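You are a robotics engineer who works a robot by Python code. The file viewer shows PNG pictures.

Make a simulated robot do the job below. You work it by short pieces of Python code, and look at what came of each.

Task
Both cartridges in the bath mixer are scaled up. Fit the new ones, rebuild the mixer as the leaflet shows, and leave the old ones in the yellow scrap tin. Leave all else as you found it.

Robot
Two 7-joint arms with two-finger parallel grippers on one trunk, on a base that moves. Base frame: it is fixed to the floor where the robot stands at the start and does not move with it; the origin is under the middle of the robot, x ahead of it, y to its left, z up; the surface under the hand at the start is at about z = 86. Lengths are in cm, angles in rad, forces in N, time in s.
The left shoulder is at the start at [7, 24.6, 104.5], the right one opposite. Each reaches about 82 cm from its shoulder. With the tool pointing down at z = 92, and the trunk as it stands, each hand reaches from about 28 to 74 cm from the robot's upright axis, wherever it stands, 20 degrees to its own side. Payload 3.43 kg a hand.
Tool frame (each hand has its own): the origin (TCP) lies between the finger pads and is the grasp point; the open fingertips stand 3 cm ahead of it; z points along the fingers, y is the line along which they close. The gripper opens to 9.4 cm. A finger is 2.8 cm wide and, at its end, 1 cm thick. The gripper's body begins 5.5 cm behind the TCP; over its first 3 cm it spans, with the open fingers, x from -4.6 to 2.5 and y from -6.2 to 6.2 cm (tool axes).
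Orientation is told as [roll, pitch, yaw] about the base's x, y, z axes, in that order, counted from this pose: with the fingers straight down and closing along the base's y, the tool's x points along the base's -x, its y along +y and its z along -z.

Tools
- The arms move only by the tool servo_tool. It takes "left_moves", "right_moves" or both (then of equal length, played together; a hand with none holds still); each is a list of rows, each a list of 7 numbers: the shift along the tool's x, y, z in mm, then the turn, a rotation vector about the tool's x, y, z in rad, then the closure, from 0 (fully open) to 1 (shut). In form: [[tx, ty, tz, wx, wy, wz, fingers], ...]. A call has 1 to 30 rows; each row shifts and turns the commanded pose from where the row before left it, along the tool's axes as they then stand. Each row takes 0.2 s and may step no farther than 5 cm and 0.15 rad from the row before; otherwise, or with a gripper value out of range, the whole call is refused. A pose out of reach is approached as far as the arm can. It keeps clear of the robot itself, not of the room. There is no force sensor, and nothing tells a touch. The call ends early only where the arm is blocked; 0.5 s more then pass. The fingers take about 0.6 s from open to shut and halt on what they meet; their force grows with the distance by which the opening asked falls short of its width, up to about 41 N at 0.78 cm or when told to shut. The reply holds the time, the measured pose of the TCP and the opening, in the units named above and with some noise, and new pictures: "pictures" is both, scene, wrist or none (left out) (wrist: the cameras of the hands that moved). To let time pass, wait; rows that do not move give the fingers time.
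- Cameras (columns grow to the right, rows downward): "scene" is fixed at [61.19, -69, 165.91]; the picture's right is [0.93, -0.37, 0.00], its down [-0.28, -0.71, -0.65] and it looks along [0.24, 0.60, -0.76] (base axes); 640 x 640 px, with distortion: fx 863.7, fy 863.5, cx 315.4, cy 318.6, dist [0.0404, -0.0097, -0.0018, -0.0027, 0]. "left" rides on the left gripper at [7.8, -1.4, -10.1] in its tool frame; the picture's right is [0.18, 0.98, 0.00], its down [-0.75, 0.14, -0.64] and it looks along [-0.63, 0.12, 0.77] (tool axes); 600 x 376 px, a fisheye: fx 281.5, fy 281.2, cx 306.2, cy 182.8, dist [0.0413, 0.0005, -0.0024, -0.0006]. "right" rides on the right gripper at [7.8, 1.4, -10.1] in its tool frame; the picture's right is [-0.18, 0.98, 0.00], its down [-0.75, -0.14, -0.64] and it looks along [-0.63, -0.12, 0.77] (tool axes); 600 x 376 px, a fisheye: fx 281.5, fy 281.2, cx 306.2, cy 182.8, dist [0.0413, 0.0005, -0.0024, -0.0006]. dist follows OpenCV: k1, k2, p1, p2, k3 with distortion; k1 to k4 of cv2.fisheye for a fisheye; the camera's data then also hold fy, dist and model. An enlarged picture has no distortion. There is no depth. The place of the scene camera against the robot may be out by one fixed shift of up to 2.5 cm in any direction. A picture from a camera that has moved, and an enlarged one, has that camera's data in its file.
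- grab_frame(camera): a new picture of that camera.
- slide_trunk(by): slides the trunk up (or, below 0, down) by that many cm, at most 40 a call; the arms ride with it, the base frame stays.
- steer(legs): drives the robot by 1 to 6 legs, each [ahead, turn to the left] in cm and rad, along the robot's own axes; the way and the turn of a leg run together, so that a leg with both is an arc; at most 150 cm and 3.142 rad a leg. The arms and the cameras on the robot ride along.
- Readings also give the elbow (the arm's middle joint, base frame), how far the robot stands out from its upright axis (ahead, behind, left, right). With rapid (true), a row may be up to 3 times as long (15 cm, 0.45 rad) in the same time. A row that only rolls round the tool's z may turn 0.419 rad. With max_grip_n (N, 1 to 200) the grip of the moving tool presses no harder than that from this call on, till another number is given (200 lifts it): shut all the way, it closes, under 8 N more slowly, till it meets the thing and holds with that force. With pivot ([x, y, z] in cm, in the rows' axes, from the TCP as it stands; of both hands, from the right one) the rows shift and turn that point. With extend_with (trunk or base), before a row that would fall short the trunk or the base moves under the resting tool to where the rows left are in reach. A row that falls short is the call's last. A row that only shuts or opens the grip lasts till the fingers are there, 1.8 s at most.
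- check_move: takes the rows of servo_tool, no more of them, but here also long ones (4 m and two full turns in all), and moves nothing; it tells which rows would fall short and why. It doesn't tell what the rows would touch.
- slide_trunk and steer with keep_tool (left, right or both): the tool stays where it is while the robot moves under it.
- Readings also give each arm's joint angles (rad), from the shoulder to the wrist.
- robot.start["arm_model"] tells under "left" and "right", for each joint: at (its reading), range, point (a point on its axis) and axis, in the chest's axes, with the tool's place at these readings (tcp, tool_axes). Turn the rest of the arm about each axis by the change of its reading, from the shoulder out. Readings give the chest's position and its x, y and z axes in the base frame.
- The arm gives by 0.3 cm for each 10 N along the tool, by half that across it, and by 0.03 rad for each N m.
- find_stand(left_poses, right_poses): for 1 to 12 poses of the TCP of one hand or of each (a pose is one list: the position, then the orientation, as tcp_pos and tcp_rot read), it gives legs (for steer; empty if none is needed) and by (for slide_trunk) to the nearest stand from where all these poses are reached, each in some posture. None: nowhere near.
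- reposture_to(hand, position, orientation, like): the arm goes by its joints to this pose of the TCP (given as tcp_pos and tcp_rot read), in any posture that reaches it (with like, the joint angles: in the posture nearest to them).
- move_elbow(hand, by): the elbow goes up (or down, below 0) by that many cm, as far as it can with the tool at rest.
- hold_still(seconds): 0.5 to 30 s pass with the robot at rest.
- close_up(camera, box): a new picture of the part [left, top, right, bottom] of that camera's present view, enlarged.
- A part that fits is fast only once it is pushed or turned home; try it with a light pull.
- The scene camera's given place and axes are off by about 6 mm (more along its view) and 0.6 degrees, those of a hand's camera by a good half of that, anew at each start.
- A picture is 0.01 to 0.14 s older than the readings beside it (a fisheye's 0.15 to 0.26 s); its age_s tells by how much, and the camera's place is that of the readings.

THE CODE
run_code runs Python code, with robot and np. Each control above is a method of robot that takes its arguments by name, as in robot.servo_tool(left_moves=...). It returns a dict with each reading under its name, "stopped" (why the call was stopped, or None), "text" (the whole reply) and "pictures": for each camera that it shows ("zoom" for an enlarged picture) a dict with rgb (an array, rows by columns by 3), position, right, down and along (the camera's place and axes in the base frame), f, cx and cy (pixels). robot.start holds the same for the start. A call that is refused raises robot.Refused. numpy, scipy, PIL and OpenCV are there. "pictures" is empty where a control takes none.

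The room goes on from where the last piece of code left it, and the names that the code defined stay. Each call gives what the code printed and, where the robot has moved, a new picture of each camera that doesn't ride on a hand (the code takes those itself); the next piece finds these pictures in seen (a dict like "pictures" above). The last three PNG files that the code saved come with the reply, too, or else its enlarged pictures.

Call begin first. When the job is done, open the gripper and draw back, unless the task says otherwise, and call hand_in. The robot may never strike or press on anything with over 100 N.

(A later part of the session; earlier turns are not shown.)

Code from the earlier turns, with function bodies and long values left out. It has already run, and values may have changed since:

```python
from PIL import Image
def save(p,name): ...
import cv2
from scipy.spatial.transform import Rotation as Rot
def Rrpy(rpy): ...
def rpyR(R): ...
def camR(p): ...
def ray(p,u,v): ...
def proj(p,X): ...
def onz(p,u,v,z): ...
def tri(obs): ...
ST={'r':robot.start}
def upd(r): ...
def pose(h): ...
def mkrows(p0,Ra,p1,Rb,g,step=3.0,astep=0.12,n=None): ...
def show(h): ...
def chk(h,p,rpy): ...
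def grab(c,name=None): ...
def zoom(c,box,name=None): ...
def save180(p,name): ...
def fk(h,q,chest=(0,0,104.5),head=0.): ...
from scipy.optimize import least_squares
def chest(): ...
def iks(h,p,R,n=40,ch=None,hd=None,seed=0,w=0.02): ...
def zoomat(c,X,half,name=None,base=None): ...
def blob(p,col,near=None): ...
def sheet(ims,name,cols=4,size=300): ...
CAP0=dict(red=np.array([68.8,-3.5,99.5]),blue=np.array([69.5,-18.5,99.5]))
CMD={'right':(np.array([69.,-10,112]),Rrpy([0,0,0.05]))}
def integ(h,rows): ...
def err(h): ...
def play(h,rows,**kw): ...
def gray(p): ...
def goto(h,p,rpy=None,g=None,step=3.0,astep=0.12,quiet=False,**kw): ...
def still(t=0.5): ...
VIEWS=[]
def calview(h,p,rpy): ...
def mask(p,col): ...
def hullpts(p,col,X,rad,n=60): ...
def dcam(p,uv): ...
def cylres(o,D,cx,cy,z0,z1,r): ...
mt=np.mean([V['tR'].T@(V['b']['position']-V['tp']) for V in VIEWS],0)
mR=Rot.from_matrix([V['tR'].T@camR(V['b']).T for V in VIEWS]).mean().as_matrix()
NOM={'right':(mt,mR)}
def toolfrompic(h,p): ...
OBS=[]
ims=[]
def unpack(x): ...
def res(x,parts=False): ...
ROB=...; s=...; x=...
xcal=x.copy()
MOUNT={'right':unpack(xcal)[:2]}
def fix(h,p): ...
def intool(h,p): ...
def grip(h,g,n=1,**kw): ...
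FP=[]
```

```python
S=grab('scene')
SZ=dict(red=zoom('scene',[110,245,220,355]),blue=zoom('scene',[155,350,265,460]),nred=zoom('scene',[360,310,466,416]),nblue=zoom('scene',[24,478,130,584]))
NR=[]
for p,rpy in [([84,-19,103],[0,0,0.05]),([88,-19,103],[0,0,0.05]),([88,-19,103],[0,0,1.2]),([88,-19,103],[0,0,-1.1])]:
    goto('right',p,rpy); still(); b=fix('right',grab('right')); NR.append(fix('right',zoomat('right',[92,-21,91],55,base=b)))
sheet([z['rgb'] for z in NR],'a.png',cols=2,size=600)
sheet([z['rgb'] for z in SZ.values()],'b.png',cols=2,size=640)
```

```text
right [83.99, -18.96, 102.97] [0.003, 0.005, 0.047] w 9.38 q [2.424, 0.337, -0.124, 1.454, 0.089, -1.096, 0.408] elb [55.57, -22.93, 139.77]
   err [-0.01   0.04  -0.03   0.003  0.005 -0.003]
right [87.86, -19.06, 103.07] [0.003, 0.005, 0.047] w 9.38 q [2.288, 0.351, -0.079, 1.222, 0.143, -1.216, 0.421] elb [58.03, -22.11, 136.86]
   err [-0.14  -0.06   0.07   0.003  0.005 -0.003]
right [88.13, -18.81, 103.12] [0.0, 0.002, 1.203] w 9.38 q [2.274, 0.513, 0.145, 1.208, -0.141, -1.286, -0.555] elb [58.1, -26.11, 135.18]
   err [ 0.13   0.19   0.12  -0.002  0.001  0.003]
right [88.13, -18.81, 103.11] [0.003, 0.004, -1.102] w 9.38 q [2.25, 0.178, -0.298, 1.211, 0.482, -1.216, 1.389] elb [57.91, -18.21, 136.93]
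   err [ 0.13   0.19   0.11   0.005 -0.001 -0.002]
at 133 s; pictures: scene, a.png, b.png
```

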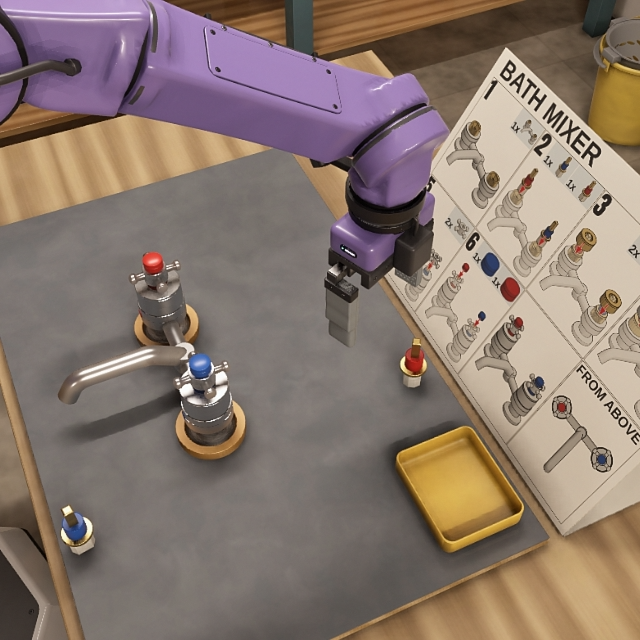

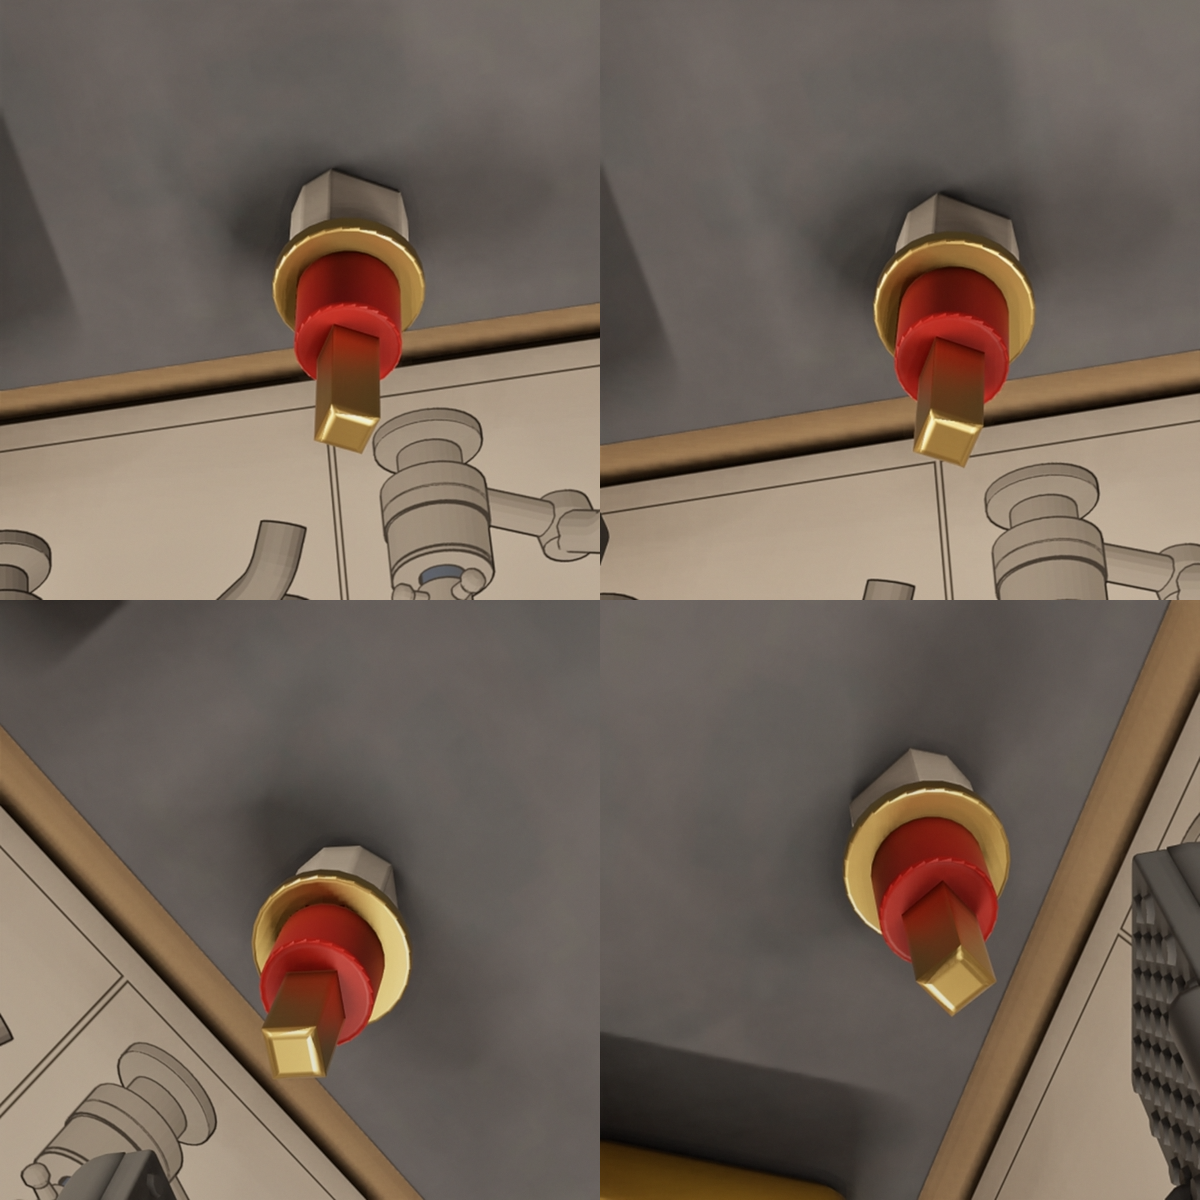

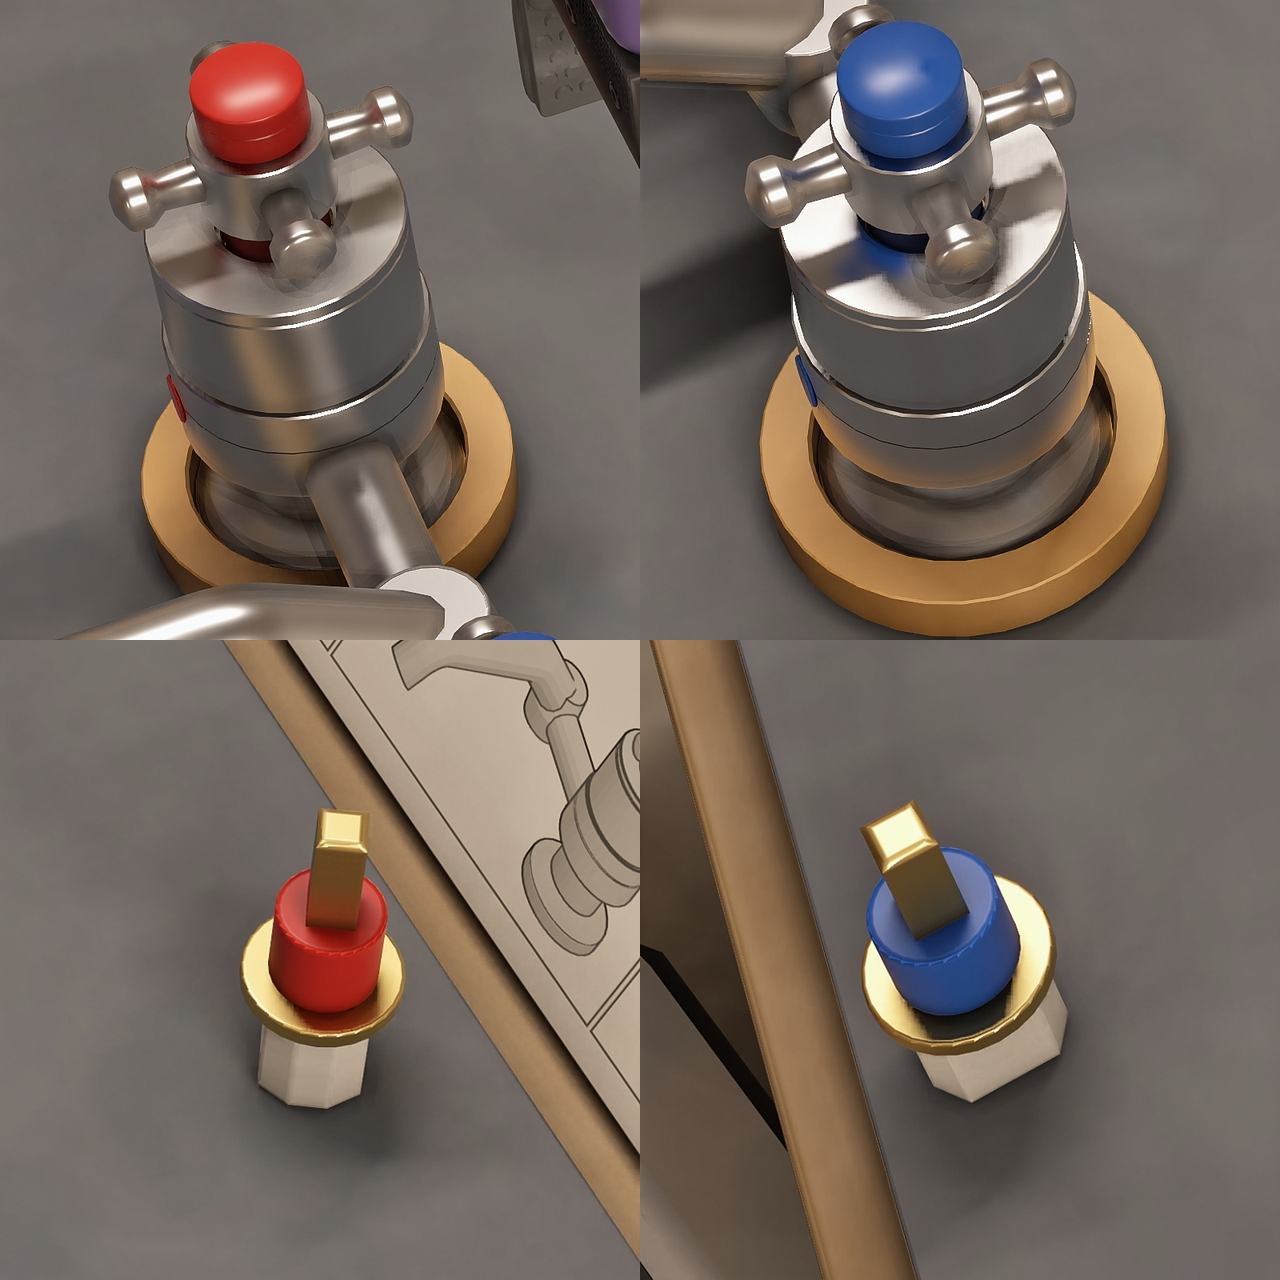

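```python
top,e=tri([(NR[0],346,429),(NR[1],347,441),(NR[2],294,452),(NR[3],355,382)]);print('stem top',top,e)
print('foot a',tri([(NR[0],333,168),(NR[1],340,192),(NR[3],253,197)]))
print('foot b',tri([(NR[0],400,192),(NR[1],412,219),(NR[3],311,148)]))
G=unpack(xcal)[2]
SOBS=[]
for col in ('red','blue'):
    z=SZ[col]
    for kind,X,rad in [(col,CAP0[col],3.5),('ring',np.r_[CAP0[col][:2],87],7)]:
        pts=hullpts(z,kind,X,rad); SOBS.append((col,'cap' if kind!='ring' else 'ring',dcam(z,pts)))
SR0=Rot.from_matrix(camR(S).T).as_matrix()
def sres(x,rob=True):
    o=S['position']+x[:3];R=Rot.from_rotvec(x[3:6]).as_matrix()@SR0;out=[]
    for col,kind,D in SOBS:
        g=list(G[col][kind]); 
        if kind=='ring': g[2]=x[6]
        e=cylres(o,D@R.T,*g)/(0.02 if kind=='cap' else 0.04); out.append(np.sign(e)*np.sqrt(np.log1p(e*e*4))*0.35 if rob else e*0.1)
    d=R@dcam(SZ['nred'],[343,187])[0];d/=np.linalg.norm(d);v=top-o
    out.append((v-d*(v@d))/0.05)
    return np.concatenate(out+[x[:3]/1.5,x[3:6]/0.01,[(x[6]-87.2)/0.5]])
xs=np.r_[np.zeros(6),87.2]
for rob in (False,True): s=least_squares(sres,xs,args=(rob,),x_scale='jac');xs=s.x;print(s.cost,xs)
def sfix(p):
    q=dict(p);q['position']=S['position']+xs[:3];q['right'],q['down'],q['along']=(Rot.from_rotvec(xs[3:6]).as_matrix()@SR0).T;return q
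def circ(c,z,r,n=48):
    a=np.linspace(0,2*np.pi,n,endpoint=False);return np.c_[c[0]+r*np.cos(a),c[1]+r*np.sin(a),np.full(n,z)]
def draw(p,pts,im=None,color=(0,255,0),rad=1):
    im=np.array(p['rgb']).copy() if im is None else im
    for q in proj(p,pts):
        if np.all(np.abs(q)<5000): cv2.circle(im,(int(round(q[0]*16)),int(round(q[1]*16))),int(rad*16),color,-1,cv2.LINE_AA,4)
    return im
AX=dict(red=np.array([69.09,-3.38]),blue=np.array([69.78,-18.28]))
ims=[]
for col in AX:
    z=sfix(SZ[col]);ims.append(draw(z,np.r_[circ(AX[col],99.3,1.0),circ(AX[col],98.2,1.0),circ(AX[col],88.3,3.69),circ(AX[col],87.2,3.69)]))
sheet(ims,'a.png',2,640)
def zof(p,u,v,c,r):
    # height at which the ray meets the near side of the cylinder
    o,d=ray(p,u,v);a=o[:2]-c;A=d[:2]@d[:2];B=a@d[:2];t=(-B-np.sqrt(max(B*B-A*(a@a-r*r),0)))/A;return o+t*d
def radius(p,u,v,c):
    o,d=ray(p,u,v);a=c-o[:2];n=d[:2]/np.linalg.norm(d[:2]);t=(a@n)/np.linalg.norm(d[:2]);return round(abs(a[0]*n[1]-a[1]*n[0]),3),round(o[2]+t*d[2],2)
z=sfix(SZ['blue'])
print('shroud r',radius(z,142,225,AX['blue']),radius(z,426,180,AX['blue']),'hub r',radius(z,191,120,AX['blue']),radius(z,342,95,AX['blue']),'body',radius(z,152,310,AX['blue']),radius(z,447,270,AX['blue']))
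```

```text
stem top [ 92.608 -20.331  93.997] [0.071, 0.059, 0.05, 0.051]
foot a (array([ 91.524, -20.493,  86.992]), [0.054, 0.038, 0.02])
foot b (array([ 92.198, -19.189,  87.16 ]), [0.069, 0.03, 0.049])
44.59291874413273 [ 0.31   0.762  0.621 -0.016  0.006 -0.005 87.599]
25.553241994215963 [ 0.49   0.497  0.449 -0.014  0.005 -0.001 87.166]
shroud r (np.float64(2.405), np.float64(95.7)) (np.float64(2.477), np.float64(95.52)) hub r (np.float64(1.258), np.float64(98.29)) (np.float64(1.278), np.float64(98.23)) body (np.float64(2.54), np.float64(93.17)) (np.float64(2.632), np.float64(92.75))
at 133 s; pictures: a.png
```

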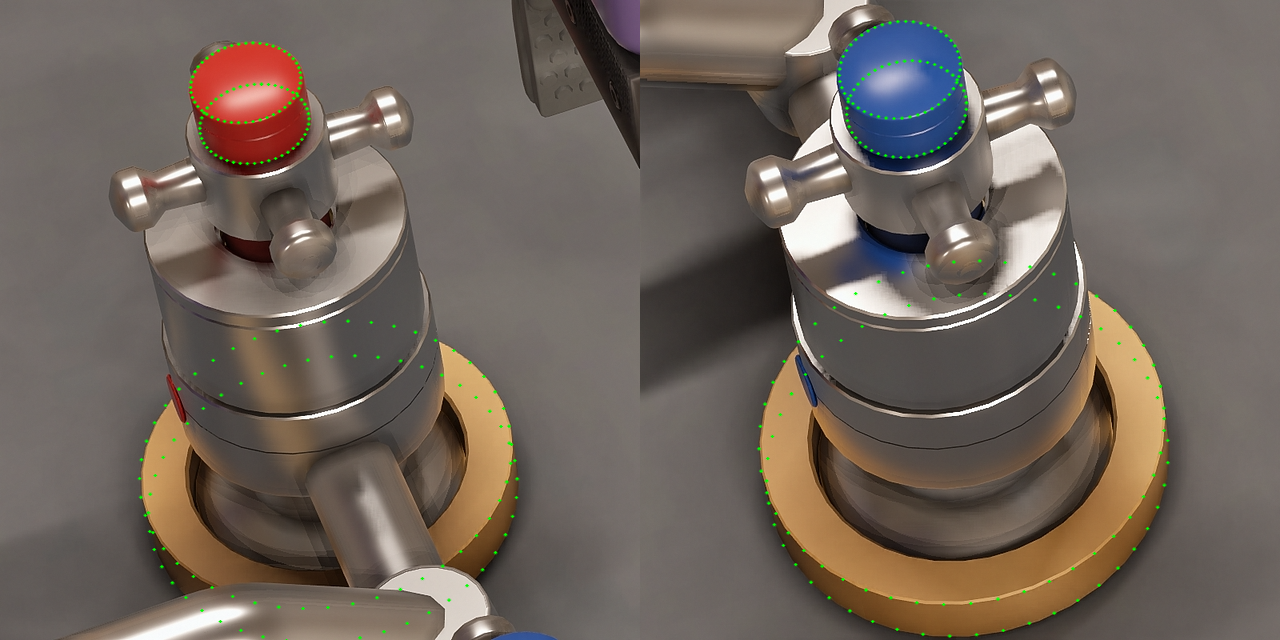

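```python
z=sfix(SZ['blue']);c=AX['blue']
print('shroud top',zof(z,290,318,c,2.4),'shroud bottom',zof(z,295,410,c,2.44),'body top',zof(z,295,415,c,2.58),'body bottom',zof(z,305,487,c,2.58))
print('hub top',zof(z,270,170,c,1.27),'hub bottom',zof(z,265,229,c,1.27))
for (u,v) in [(138,190),(405,93),(320,249)]: print('ball',onz(z,u,v,97.3)-np.r_[c,0])
z=sfix(SZ['nred']);c=top[:2]
print('flange r',radius(z,241,335,c),radius(z,405,330,c),'collar',radius(z,274,270,c),radius(z,387,272,c),'foot',radius(z,258,440,c),radius(z,362,450,c))
print('flange top',zof(z,322,392,c,1.43),'bot',zof(z,322,406,c,1.43),'collar top',zof(z,330,316,c,1.0),'collar bottom',zof(z,325,375,c,1.0))
print('foot corners',[onz(z,u,v,87.1)-np.r_[c,0] for u,v in [(258,446),(288,465),(328,468),(362,452)]])
print('stem base',[onz(z,u,v,91.6)-np.r_[c,0] for u,v in [(306,286),(358,290)]])
z=sfix(SZ['nblue']);nb=onz(z,258,193,94.0);print('new blue',nb)
print('foot corners',[onz(z,u,v,87.1)-np.r_[nb[:2],0] for u,v in [(296,444),(332,462),(420,415),(428,375)]])
print('stem base',[onz(z,u,v,91.6)-np.r_[nb[:2],0] for u,v in [(279,301),(330,274)]])
Sf=sfix(S)
for n,(u,v) in dict(tin1=(395,457),tin2=(471,425),tin3=(525,511),tin4=(447,547)).items(): print(n,onz(Sf,u,v,89.5))
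for n,(u,v) in dict(matA=(287,146),matB=(549,541),matC=(80,639),matD=(0,340),matE=(0,226),matF=(340,639)).items(): print(n,onz(Sf,u,v,87.1))
print('spout',onz(Sf,68,385,95),onz(Sf,160,354,96))
```

```text
shroud top [ 69.195 -20.608  95.467] shroud bottom [ 69.005 -20.594  92.702] body top [ 68.969 -20.729  92.76 ] body bottom [ 68.919 -20.712  90.427]
hub top [ 69.468 -19.511  98.191] hub bottom [ 69.227 -19.423  96.489]
ball [-2.383 -0.163 97.3  ]
ball [ 2.392  0.092 97.3  ]
ball [ 0.089 -2.438 97.3  ]
flange r (np.float64(1.501), np.float64(89.4)) (np.float64(1.414), np.float64(90.3)) collar (np.float64(1.064), np.float64(91.46)) (np.float64(0.93), np.float64(91.89)) foot (np.float64(0.939), np.float64(86.19)) (np.float64(0.999), np.float64(86.39))
flange top [ 91.925 -21.587  89.94 ] bot [ 91.958 -21.604  89.512] collar top [ 92.106 -21.196  91.655] collar bottom [ 92.166 -21.228  89.876]
foot corners [array([-1.198, -0.179, 87.1  ]), array([-0.868, -0.772, 87.1  ]), array([-0.212, -1.107, 87.1  ]), array([ 0.53 , -1.016, 87.1  ])]
stem base [array([-0.585, -0.07 , 91.6  ]), array([ 0.239, -0.496, 91.6  ])]
new blue [ 54.319 -25.944  94.   ]
foot corners [array([-1.033, -0.567, 87.1  ]), array([-0.561, -1.085, 87.1  ]), array([ 0.926, -0.817, 87.1  ]), array([ 1.199, -0.183, 87.1  ])]
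stem base [array([-0.314, -0.527, 91.6  ]), array([ 0.512, -0.371, 91.6  ])]
tin1 [ 85.873 -29.869  89.5  ]
tin2 [ 94.877 -29.353  89.5  ]
tin3 [ 95.051 -39.986  89.5  ]
tin4 [ 86.299 -40.492  89.5  ]
matA [93.878 22.72  87.1  ]
matB [ 96.616 -42.747  87.1  ]
matC [ 52.189 -35.056  87.1  ]
matD [50.856  2.417 87.1  ]
matE [53.843 21.313 87.1  ]
matF [ 73.966 -43.893  87.1  ]
spout [ 57.273 -12.938  95.   ] [ 66.734 -13.355  96.   ]
at 133 s; pictures: none, as the robot has not moved
```

```python
MY=0.046; YW=MY-np.pi/2; ZB=87.1
H='right'
def gw(w): return float(np.clip(1-w/9.42,0,1))
def rel(d,g=None,step=1.0,quiet=True,**kw): return goto(H,CMD[H][0]+np.array(d,float),None,g=g,step=step,quiet=quiet,**kw)
def hz(X,half=55,name=None):
    b=fix(H,grab(H)); z=fix(H,zoomat(H,X,half,base=b))
    if name: save(z,name)
    return z
def sz(X,half=54,name=None):
    z=sfix(zoomat('scene',X,half,base=Sf))
    if name: save(z,name)
    return z
def fitcyl(z,col,c,z0,z1,r,free=False):
    pts=hullpts(z,col,np.r_[c[:2],(z0+z1)/2],r*2.2,n=150);D=dcam(z,pts)@camR(z)
    f=lambda x: cylres(z['position'],D,x[0],x[1],z0+(x[2] if free else 0),z1+(x[2] if free else 0),r)
    s=least_squares(f,np.r_[c[:2],0][:3 if free else 2],loss='cauchy',f_scale=0.1)
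    s=least_squares(f,s.x,loss='cauchy',f_scale=0.012)
    return s.x,float(np.mean(np.abs(s.fun)<0.025))
goto(H,[80,-18,107],[0,0,YW])
goto(H,[*AX['blue'],104],[0,0,YW],g=gw(4.5));still()
z=hz([*AX['blue'],98.5]);c,q=fitcyl(z,'blue',AX['blue'],98.21,99.3,1.0);print(c,q,'rel tool',c-z['tp'][:2],z['tp'])
s_=sz([*AX['blue'],98])
sheet([draw(z,np.r_[circ(c,99.3,1),circ(c,98.21,1)]),s_['rgb']],'a.png',2,600)
```

```text
right [80.07, -17.99, 107.07] [0.0, 0.003, -1.527] w 9.38 q [2.539, 0.01, -0.375, 1.641, 0.55, -1.103, 1.71] elb [51.32, -15.32, 143.25]
   err [ 0.07   0.01   0.07   0.003  0.    -0.002]
right [69.76, -18.25, 104.13] [-0.002, 0.003, -1.527] w 4.48 q [2.738, -0.068, -0.346, 2.094, 0.518, -0.822, 1.564] elb [46.35, -15.11, 146.7]
   err [-0.02   0.03   0.13   0.003  0.002 -0.002]
[ 69.671 -18.202] 0.68 rel tool [-0.064 -0.09 ] [ 69.735 -18.111 104.11 ]
at 137 s; pictures: scene, a.png
```

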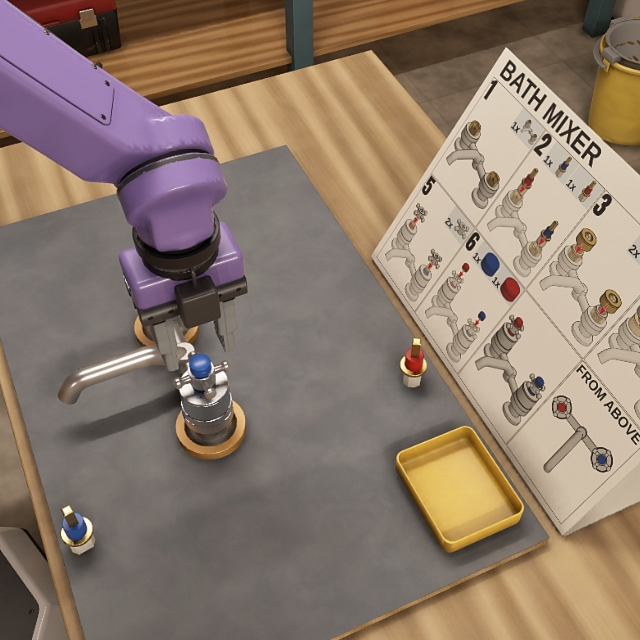

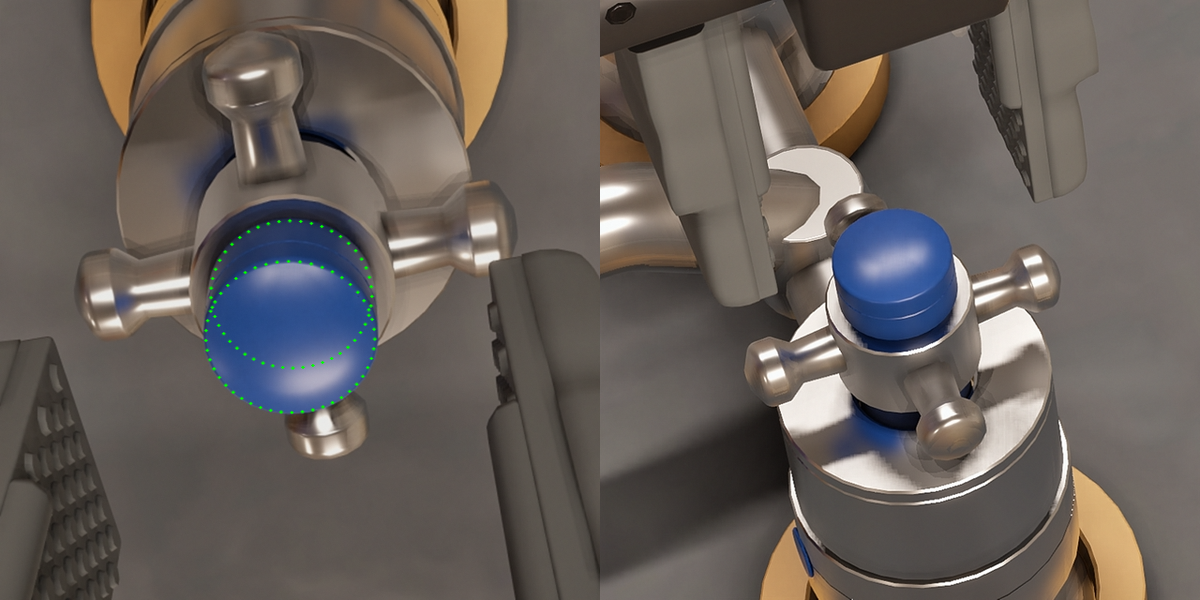

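```python
goto(H,[*AX['blue'],101.45],step=1.0);still()
z=hz([*AX['blue'],98.5]);c,q=fitcyl(z,'blue',AX['blue'],98.21,99.3,1.0,True);print(c,q,'rel tool',c[:2]-z['tp'][:2],z['tp'])
s_=sz([*AX['blue'],97])
def tips(z):
    w=ST['r'][H+'_gripper_width']; return np.array([z['tp']+z['tR']@np.array([x,y*w/2,3]) for x in (-1.4,0,1.4) for y in (-1,1)])
sheet([draw(z,np.r_[circ(c,99.3+c[2],1),circ(c,98.21+c[2],1)]),draw(s_,tips(z),rad=2)],'a.png',2,600)
```

```text
right [69.51, -18.34, 101.46] [-0.002, 0.003, -1.527] w 4.48 q [2.679, -0.044, -0.337, 2.105, 0.51, -0.737, 1.524] elb [47.73, -15.04, 145.49]
   err [-0.27  -0.06   0.01   0.003  0.002 -0.002]
[ 69.86  -18.229  -0.006] 0.9733333333333334 rel tool [0.223 0.112] [ 69.637 -18.341 101.401]
at 139 s; pictures: scene, a.png
```

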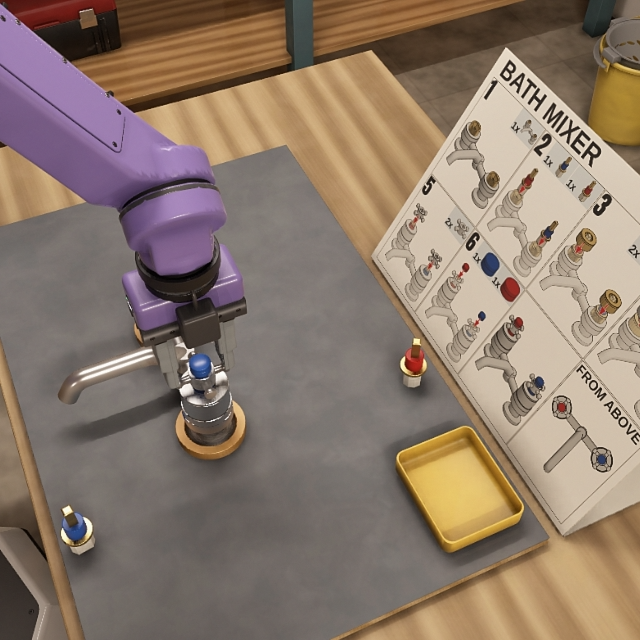

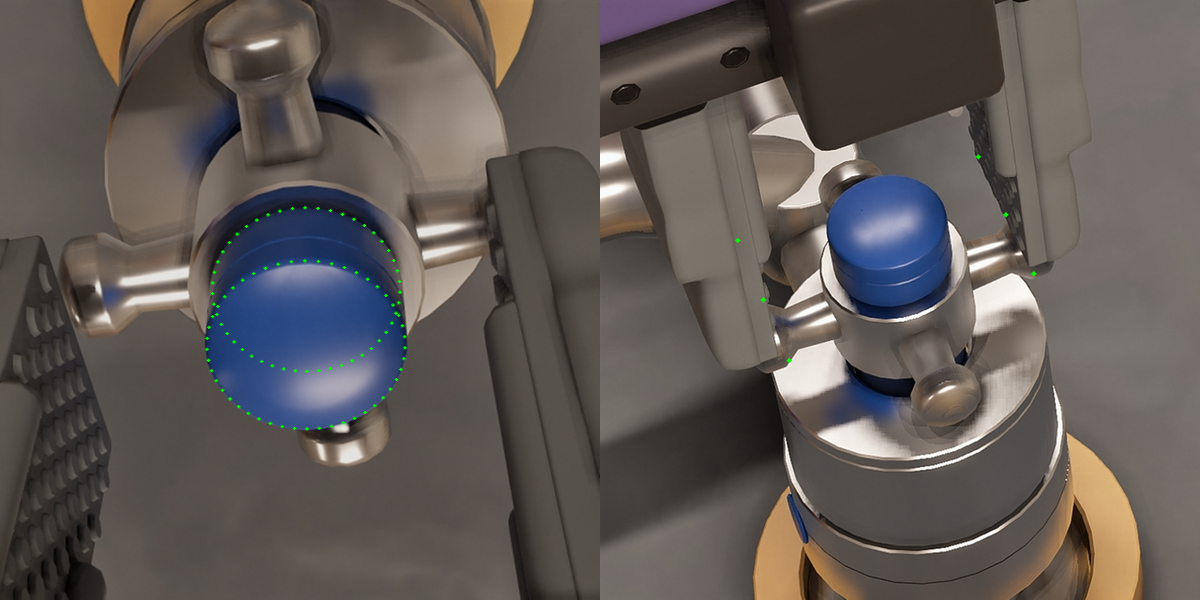

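```python
def align(meas,tol=0.04,n=8,gain=0.8,want=(0,0)):
    for i in range(n):
        e=np.array(meas())[:2]-want; print('  off',e)
        if np.abs(e).max()<tol: break
        rel([*(gain*e),0]); still()
    return e
def mcap(col,c0,z0):
    def f():
        global LZ
        z=hz([*c0,z0+0.4]);LZ=z;c,q=fitcyl(z,col,c0,z0,z0+1.09,1.0,True)
        ax=z['tp']+z['tR'][:,2]*(z0+c[2]+0.6-z['tp'][2])/z['tR'][2,2]
        print('  q',round(q,2),'tip above cap bottom',round(z['tp'][2]-3-z0-c[2],2),end='');return c[:2]-ax[:2]
    return f
align(mcap('blue',AX['blue'],98.21))
s0=sz([*AX['blue'],94],60)
print(grip(H,1.0,max_grip_n=30)); still()
s1=sz([*AX['blue'],94],60)
rel([0,0,0.6],step=0.2);still();show(H);print(err(H))
s2=sz([*AX['blue'],94],60)
sheet([s0['rgb'],s1['rgb'],s2['rgb']],'a.png',3,560)
```

```text
q 0.97 tip above cap bottom 0.18  off [0.229 0.113]
  q 0.97 tip above cap bottom 0.2  off [0.005 0.079]
  q 0.97 tip above cap bottom 0.17  off [-0.143  0.022]
  q 0.96 tip above cap bottom 0.23  off [-0.053 -0.018]
  q 0.97 tip above cap bottom 0.14  off [-0.071 -0.032]
  q 0.97 tip above cap bottom 0.13  off [ 0.019 -0.076]
  q 0.97 tip above cap bottom 0.14  off [ 0.015 -0.073]
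  q 0.97 tip above cap bottom 0.13  off [ 0.027 -0.009]
2.0
right [69.75, -18.2, 102.07] [-0.002, 0.003, -1.526] w 2.0 q [2.69, -0.052, -0.335, 2.096, 0.515, -0.761, 1.539] elb [47.37, -14.86, 145.99]
[-0.03   0.068  0.02   0.003  0.002 -0.001]
at 149 s; pictures: scene, a.png
```

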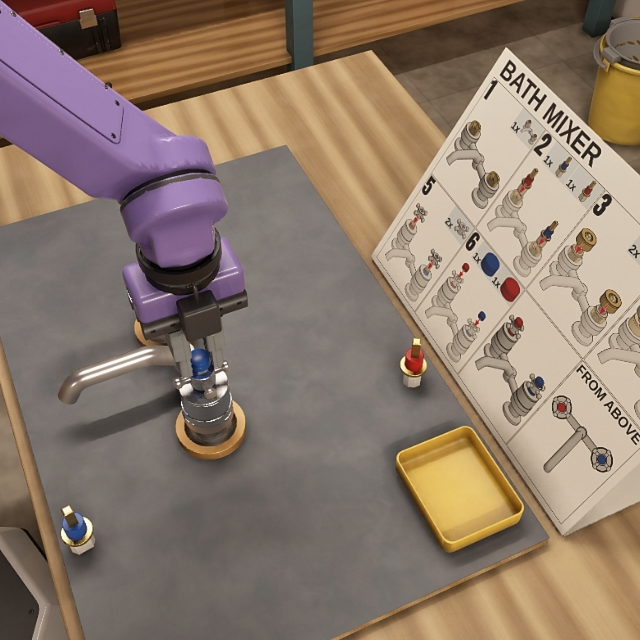

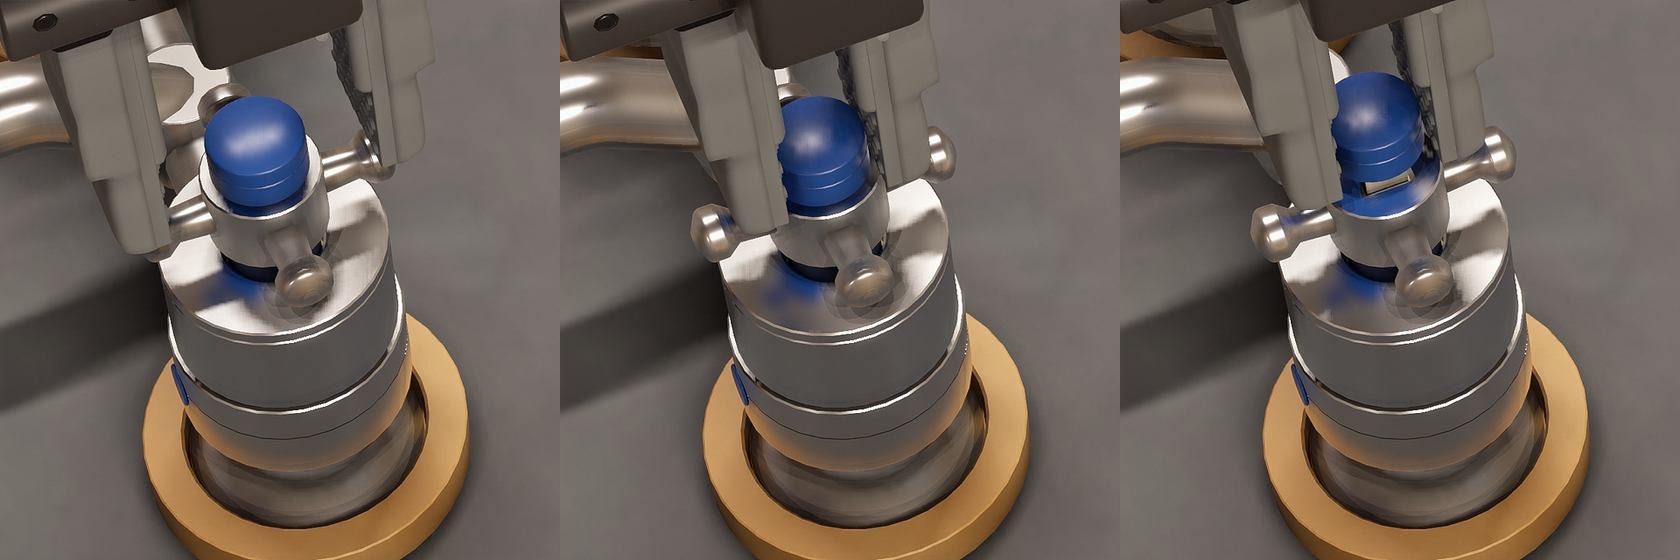

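```python
rel([0,0,3],step=0.6);still()
s_=sz([*AX['blue'],97],54);z=hz([*AX['blue'],98.5],50)
sheet([z['rgb'],s_['rgb']],'a.png',2,600)
goto(H,[76,-20,112])
chk(H,[78,-26,114],Rot.from_euler('x',-1.45).as_matrix()@Rrpy([0,0,YW]))
```

```text
right [75.97, -20.02, 112.13] [-0.002, 0.005, -1.528] w 2.0 q [2.74, -0.031, -0.422, 1.789, 0.55, -1.182, 1.702] elb [46.63, -16.38, 147.02]
   err [-0.03  -0.02   0.13   0.005  0.002 -0.003]
every row is in reach
at 152 s; pictures: scene, a.png
```

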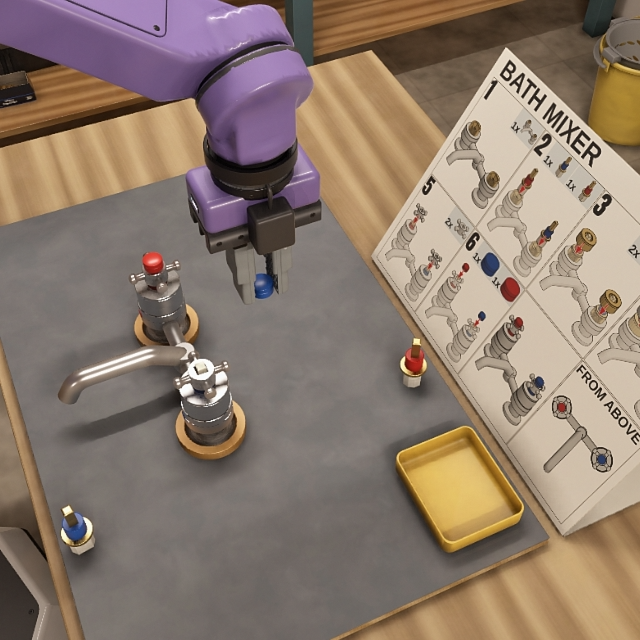

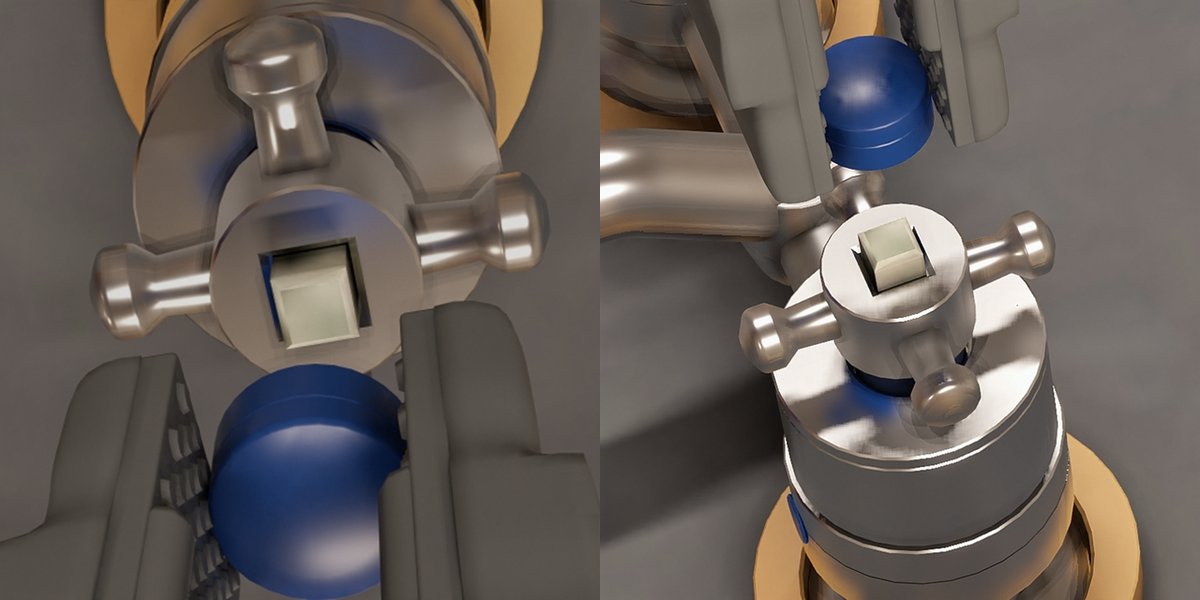

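```python
goto(H,[78,-24,118],Rot.from_euler('x',-1.4).as_matrix()@Rrpy([0,0,YW]));still()
p,R=pose(H); s_=sz(p+R[:,2]*2.5,40,'a.png')
```

```text
right [78.07, -23.98, 118.23] [-0.251, -1.394, -1.32] w 2.0 q [2.409, -0.314, -0.3, 1.627, -0.367, -1.733, 2.704] elb [50.23, -5.85, 139.84]
   err [ 0.07   0.02   0.23   0.    -0.002 -0.004]
at 156 s; pictures: scene, a.png
```

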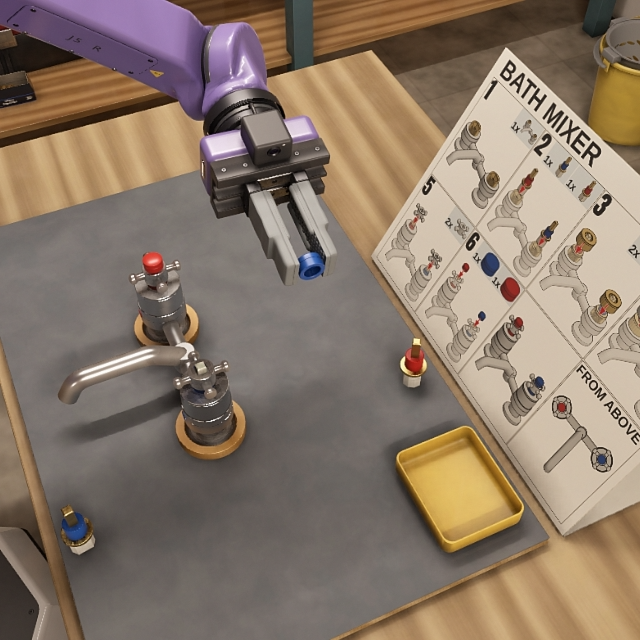

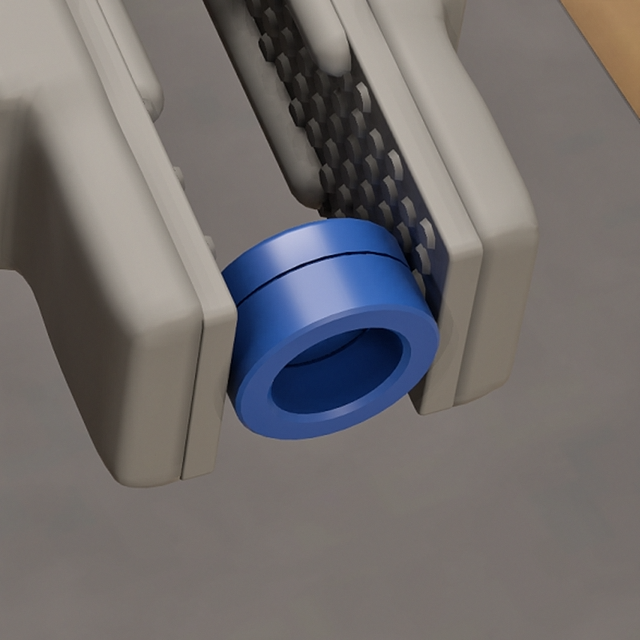

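```python
SPOT={'blue_cap':(88,-12),'red_cap':(88,-5),'blue_shroud':(81,-24),'blue_handle':(81,-17.3),'blue_nut':(81,-10.8),'red_nut':(81,-4.6),'red_handle':(81,1.9),'red_shroud':(81,8.6)}
def both(X,name='a.png',hh=55,sh=54,extra=None):
    z=hz(X,hh);s_=sz(X,sh)
    ims=[z['rgb'],s_['rgb']] if extra is None else [draw(z,extra),draw(s_,extra)]
    sheet(ims,name,2,600);return z,s_
goto(H,[82,-16,110],[0,0,YW])
x,y=SPOT['blue_cap']
goto(H,[x,y,93]);goto(H,[x,y,90.2],step=0.6);still()
z,s_=both([x,y,87.8]);print(mcap('blue',np.array([x,y]),87.1)())
```

```text
right [82.06, -15.9, 110.21] [0.0, 0.0, -1.524] w 2.0 q [2.595, 0.41, 0.037, 1.515, -0.061, -1.285, 2.25] elb [52.58, -25.82, 142.47]
   err [0.06  0.1   0.21  0.    0.    0.001]
right [88.19, -11.91, 93.3] [0.0, -0.004, -1.525] w 2.0 q [2.014, 0.333, 0.154, 1.115, -0.066, -1.079, 2.152] elb [60.99, -20.33, 130.12]
   err [ 0.19   0.09   0.3   -0.004 -0.    -0.   ]
right [88.08, -11.89, 90.37] [0.0, -0.001, -1.524] w 2.0 q [1.941, 0.346, 0.185, 1.077, -0.105, -1.047, 2.15] elb [61.54, -20.28, 128.19]
   err [ 0.08   0.11   0.17  -0.001 -0.     0.001]
  q 0.83 tip above cap bottom 0.26[ 0.009 -0.148]
at 163 s; pictures: scene, a.png
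```

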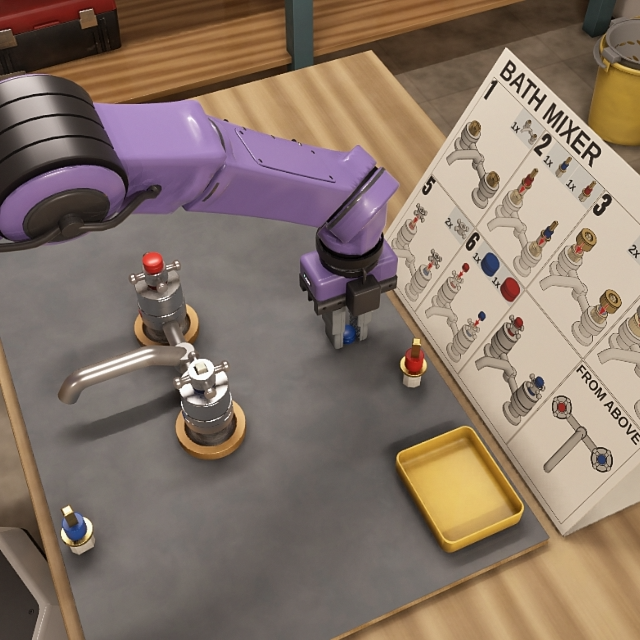

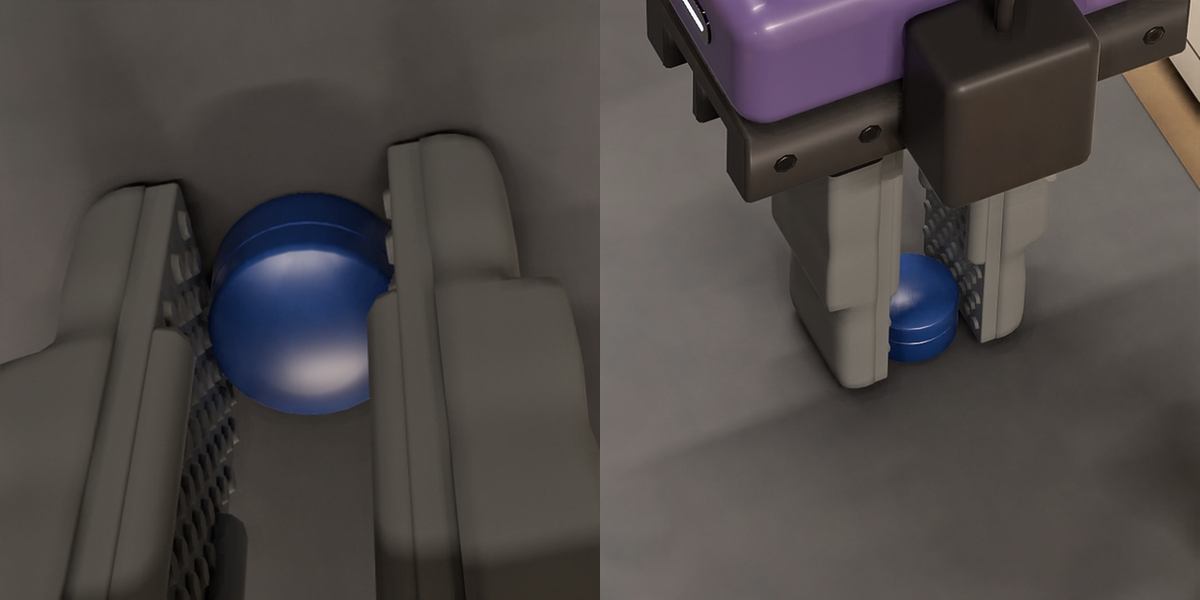

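```python
grip(H,gw(2.6));grip(H,gw(4.2));still();print(mcap('blue',np.array([x,y]),87.1)(),LZ['tp'])
rel([0,0,4],step=1.5);goto(H,[82,-10,106],quiet=True)
goto(H,[*AX['red'],105],quiet=True);goto(H,[*AX['red'],101.45],step=1.0);still()
align(mcap('red',AX['red'],98.21),tol=0.06,gain=0.6)
z,s_=both([*AX['red'],97.5])
```

```text
q 0.9 tip above cap bottom 0.13[ 0.065 -0.122] [ 88.116 -11.923  90.264]
right [69.0, -3.27, 101.7] [0.0, -0.003, -1.524] w 4.2 q [2.616, 0.143, 0.197, 1.969, -0.136, -0.82, 2.464] elb [50.55, -18.37, 144.51]
   err [-0.09   0.11   0.25  -0.003 -0.     0.001]
  q 0.98 tip above cap bottom 0.25  off [0.084 0.116]
  q 0.98 tip above cap bottom 0.23  off [0.035 0.02 ]
at 173 s; pictures: scene, a.png
```

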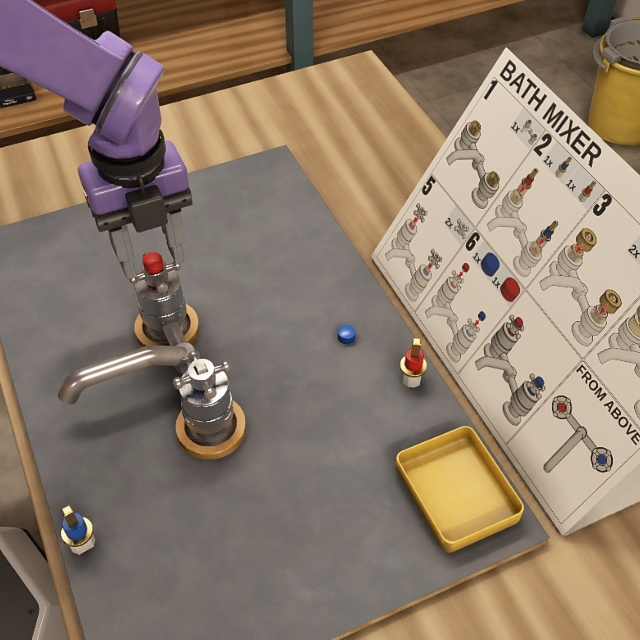

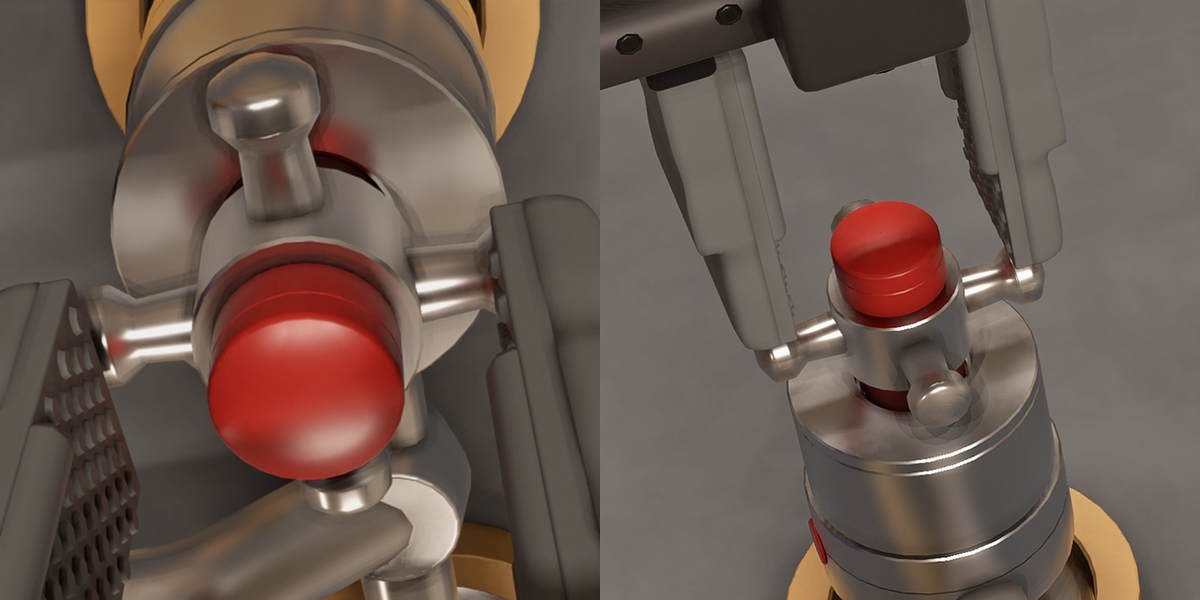

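```python
print(grip(H,1.0)); still()
rel([0,0,0.8],step=0.2);still();print(err(H))
s1=sz([*AX['red'],94],60)
rel([0,0,2.5],step=0.6);still()
z=hz([*AX['red'],98.5],50)
sheet([s1['rgb'],z['rgb']],'a.png',2,600)
```

```text
1.98
[ 0.14   0.121  0.17  -0.003 -0.     0.001]
at 178 s; pictures: scene, a.png
```

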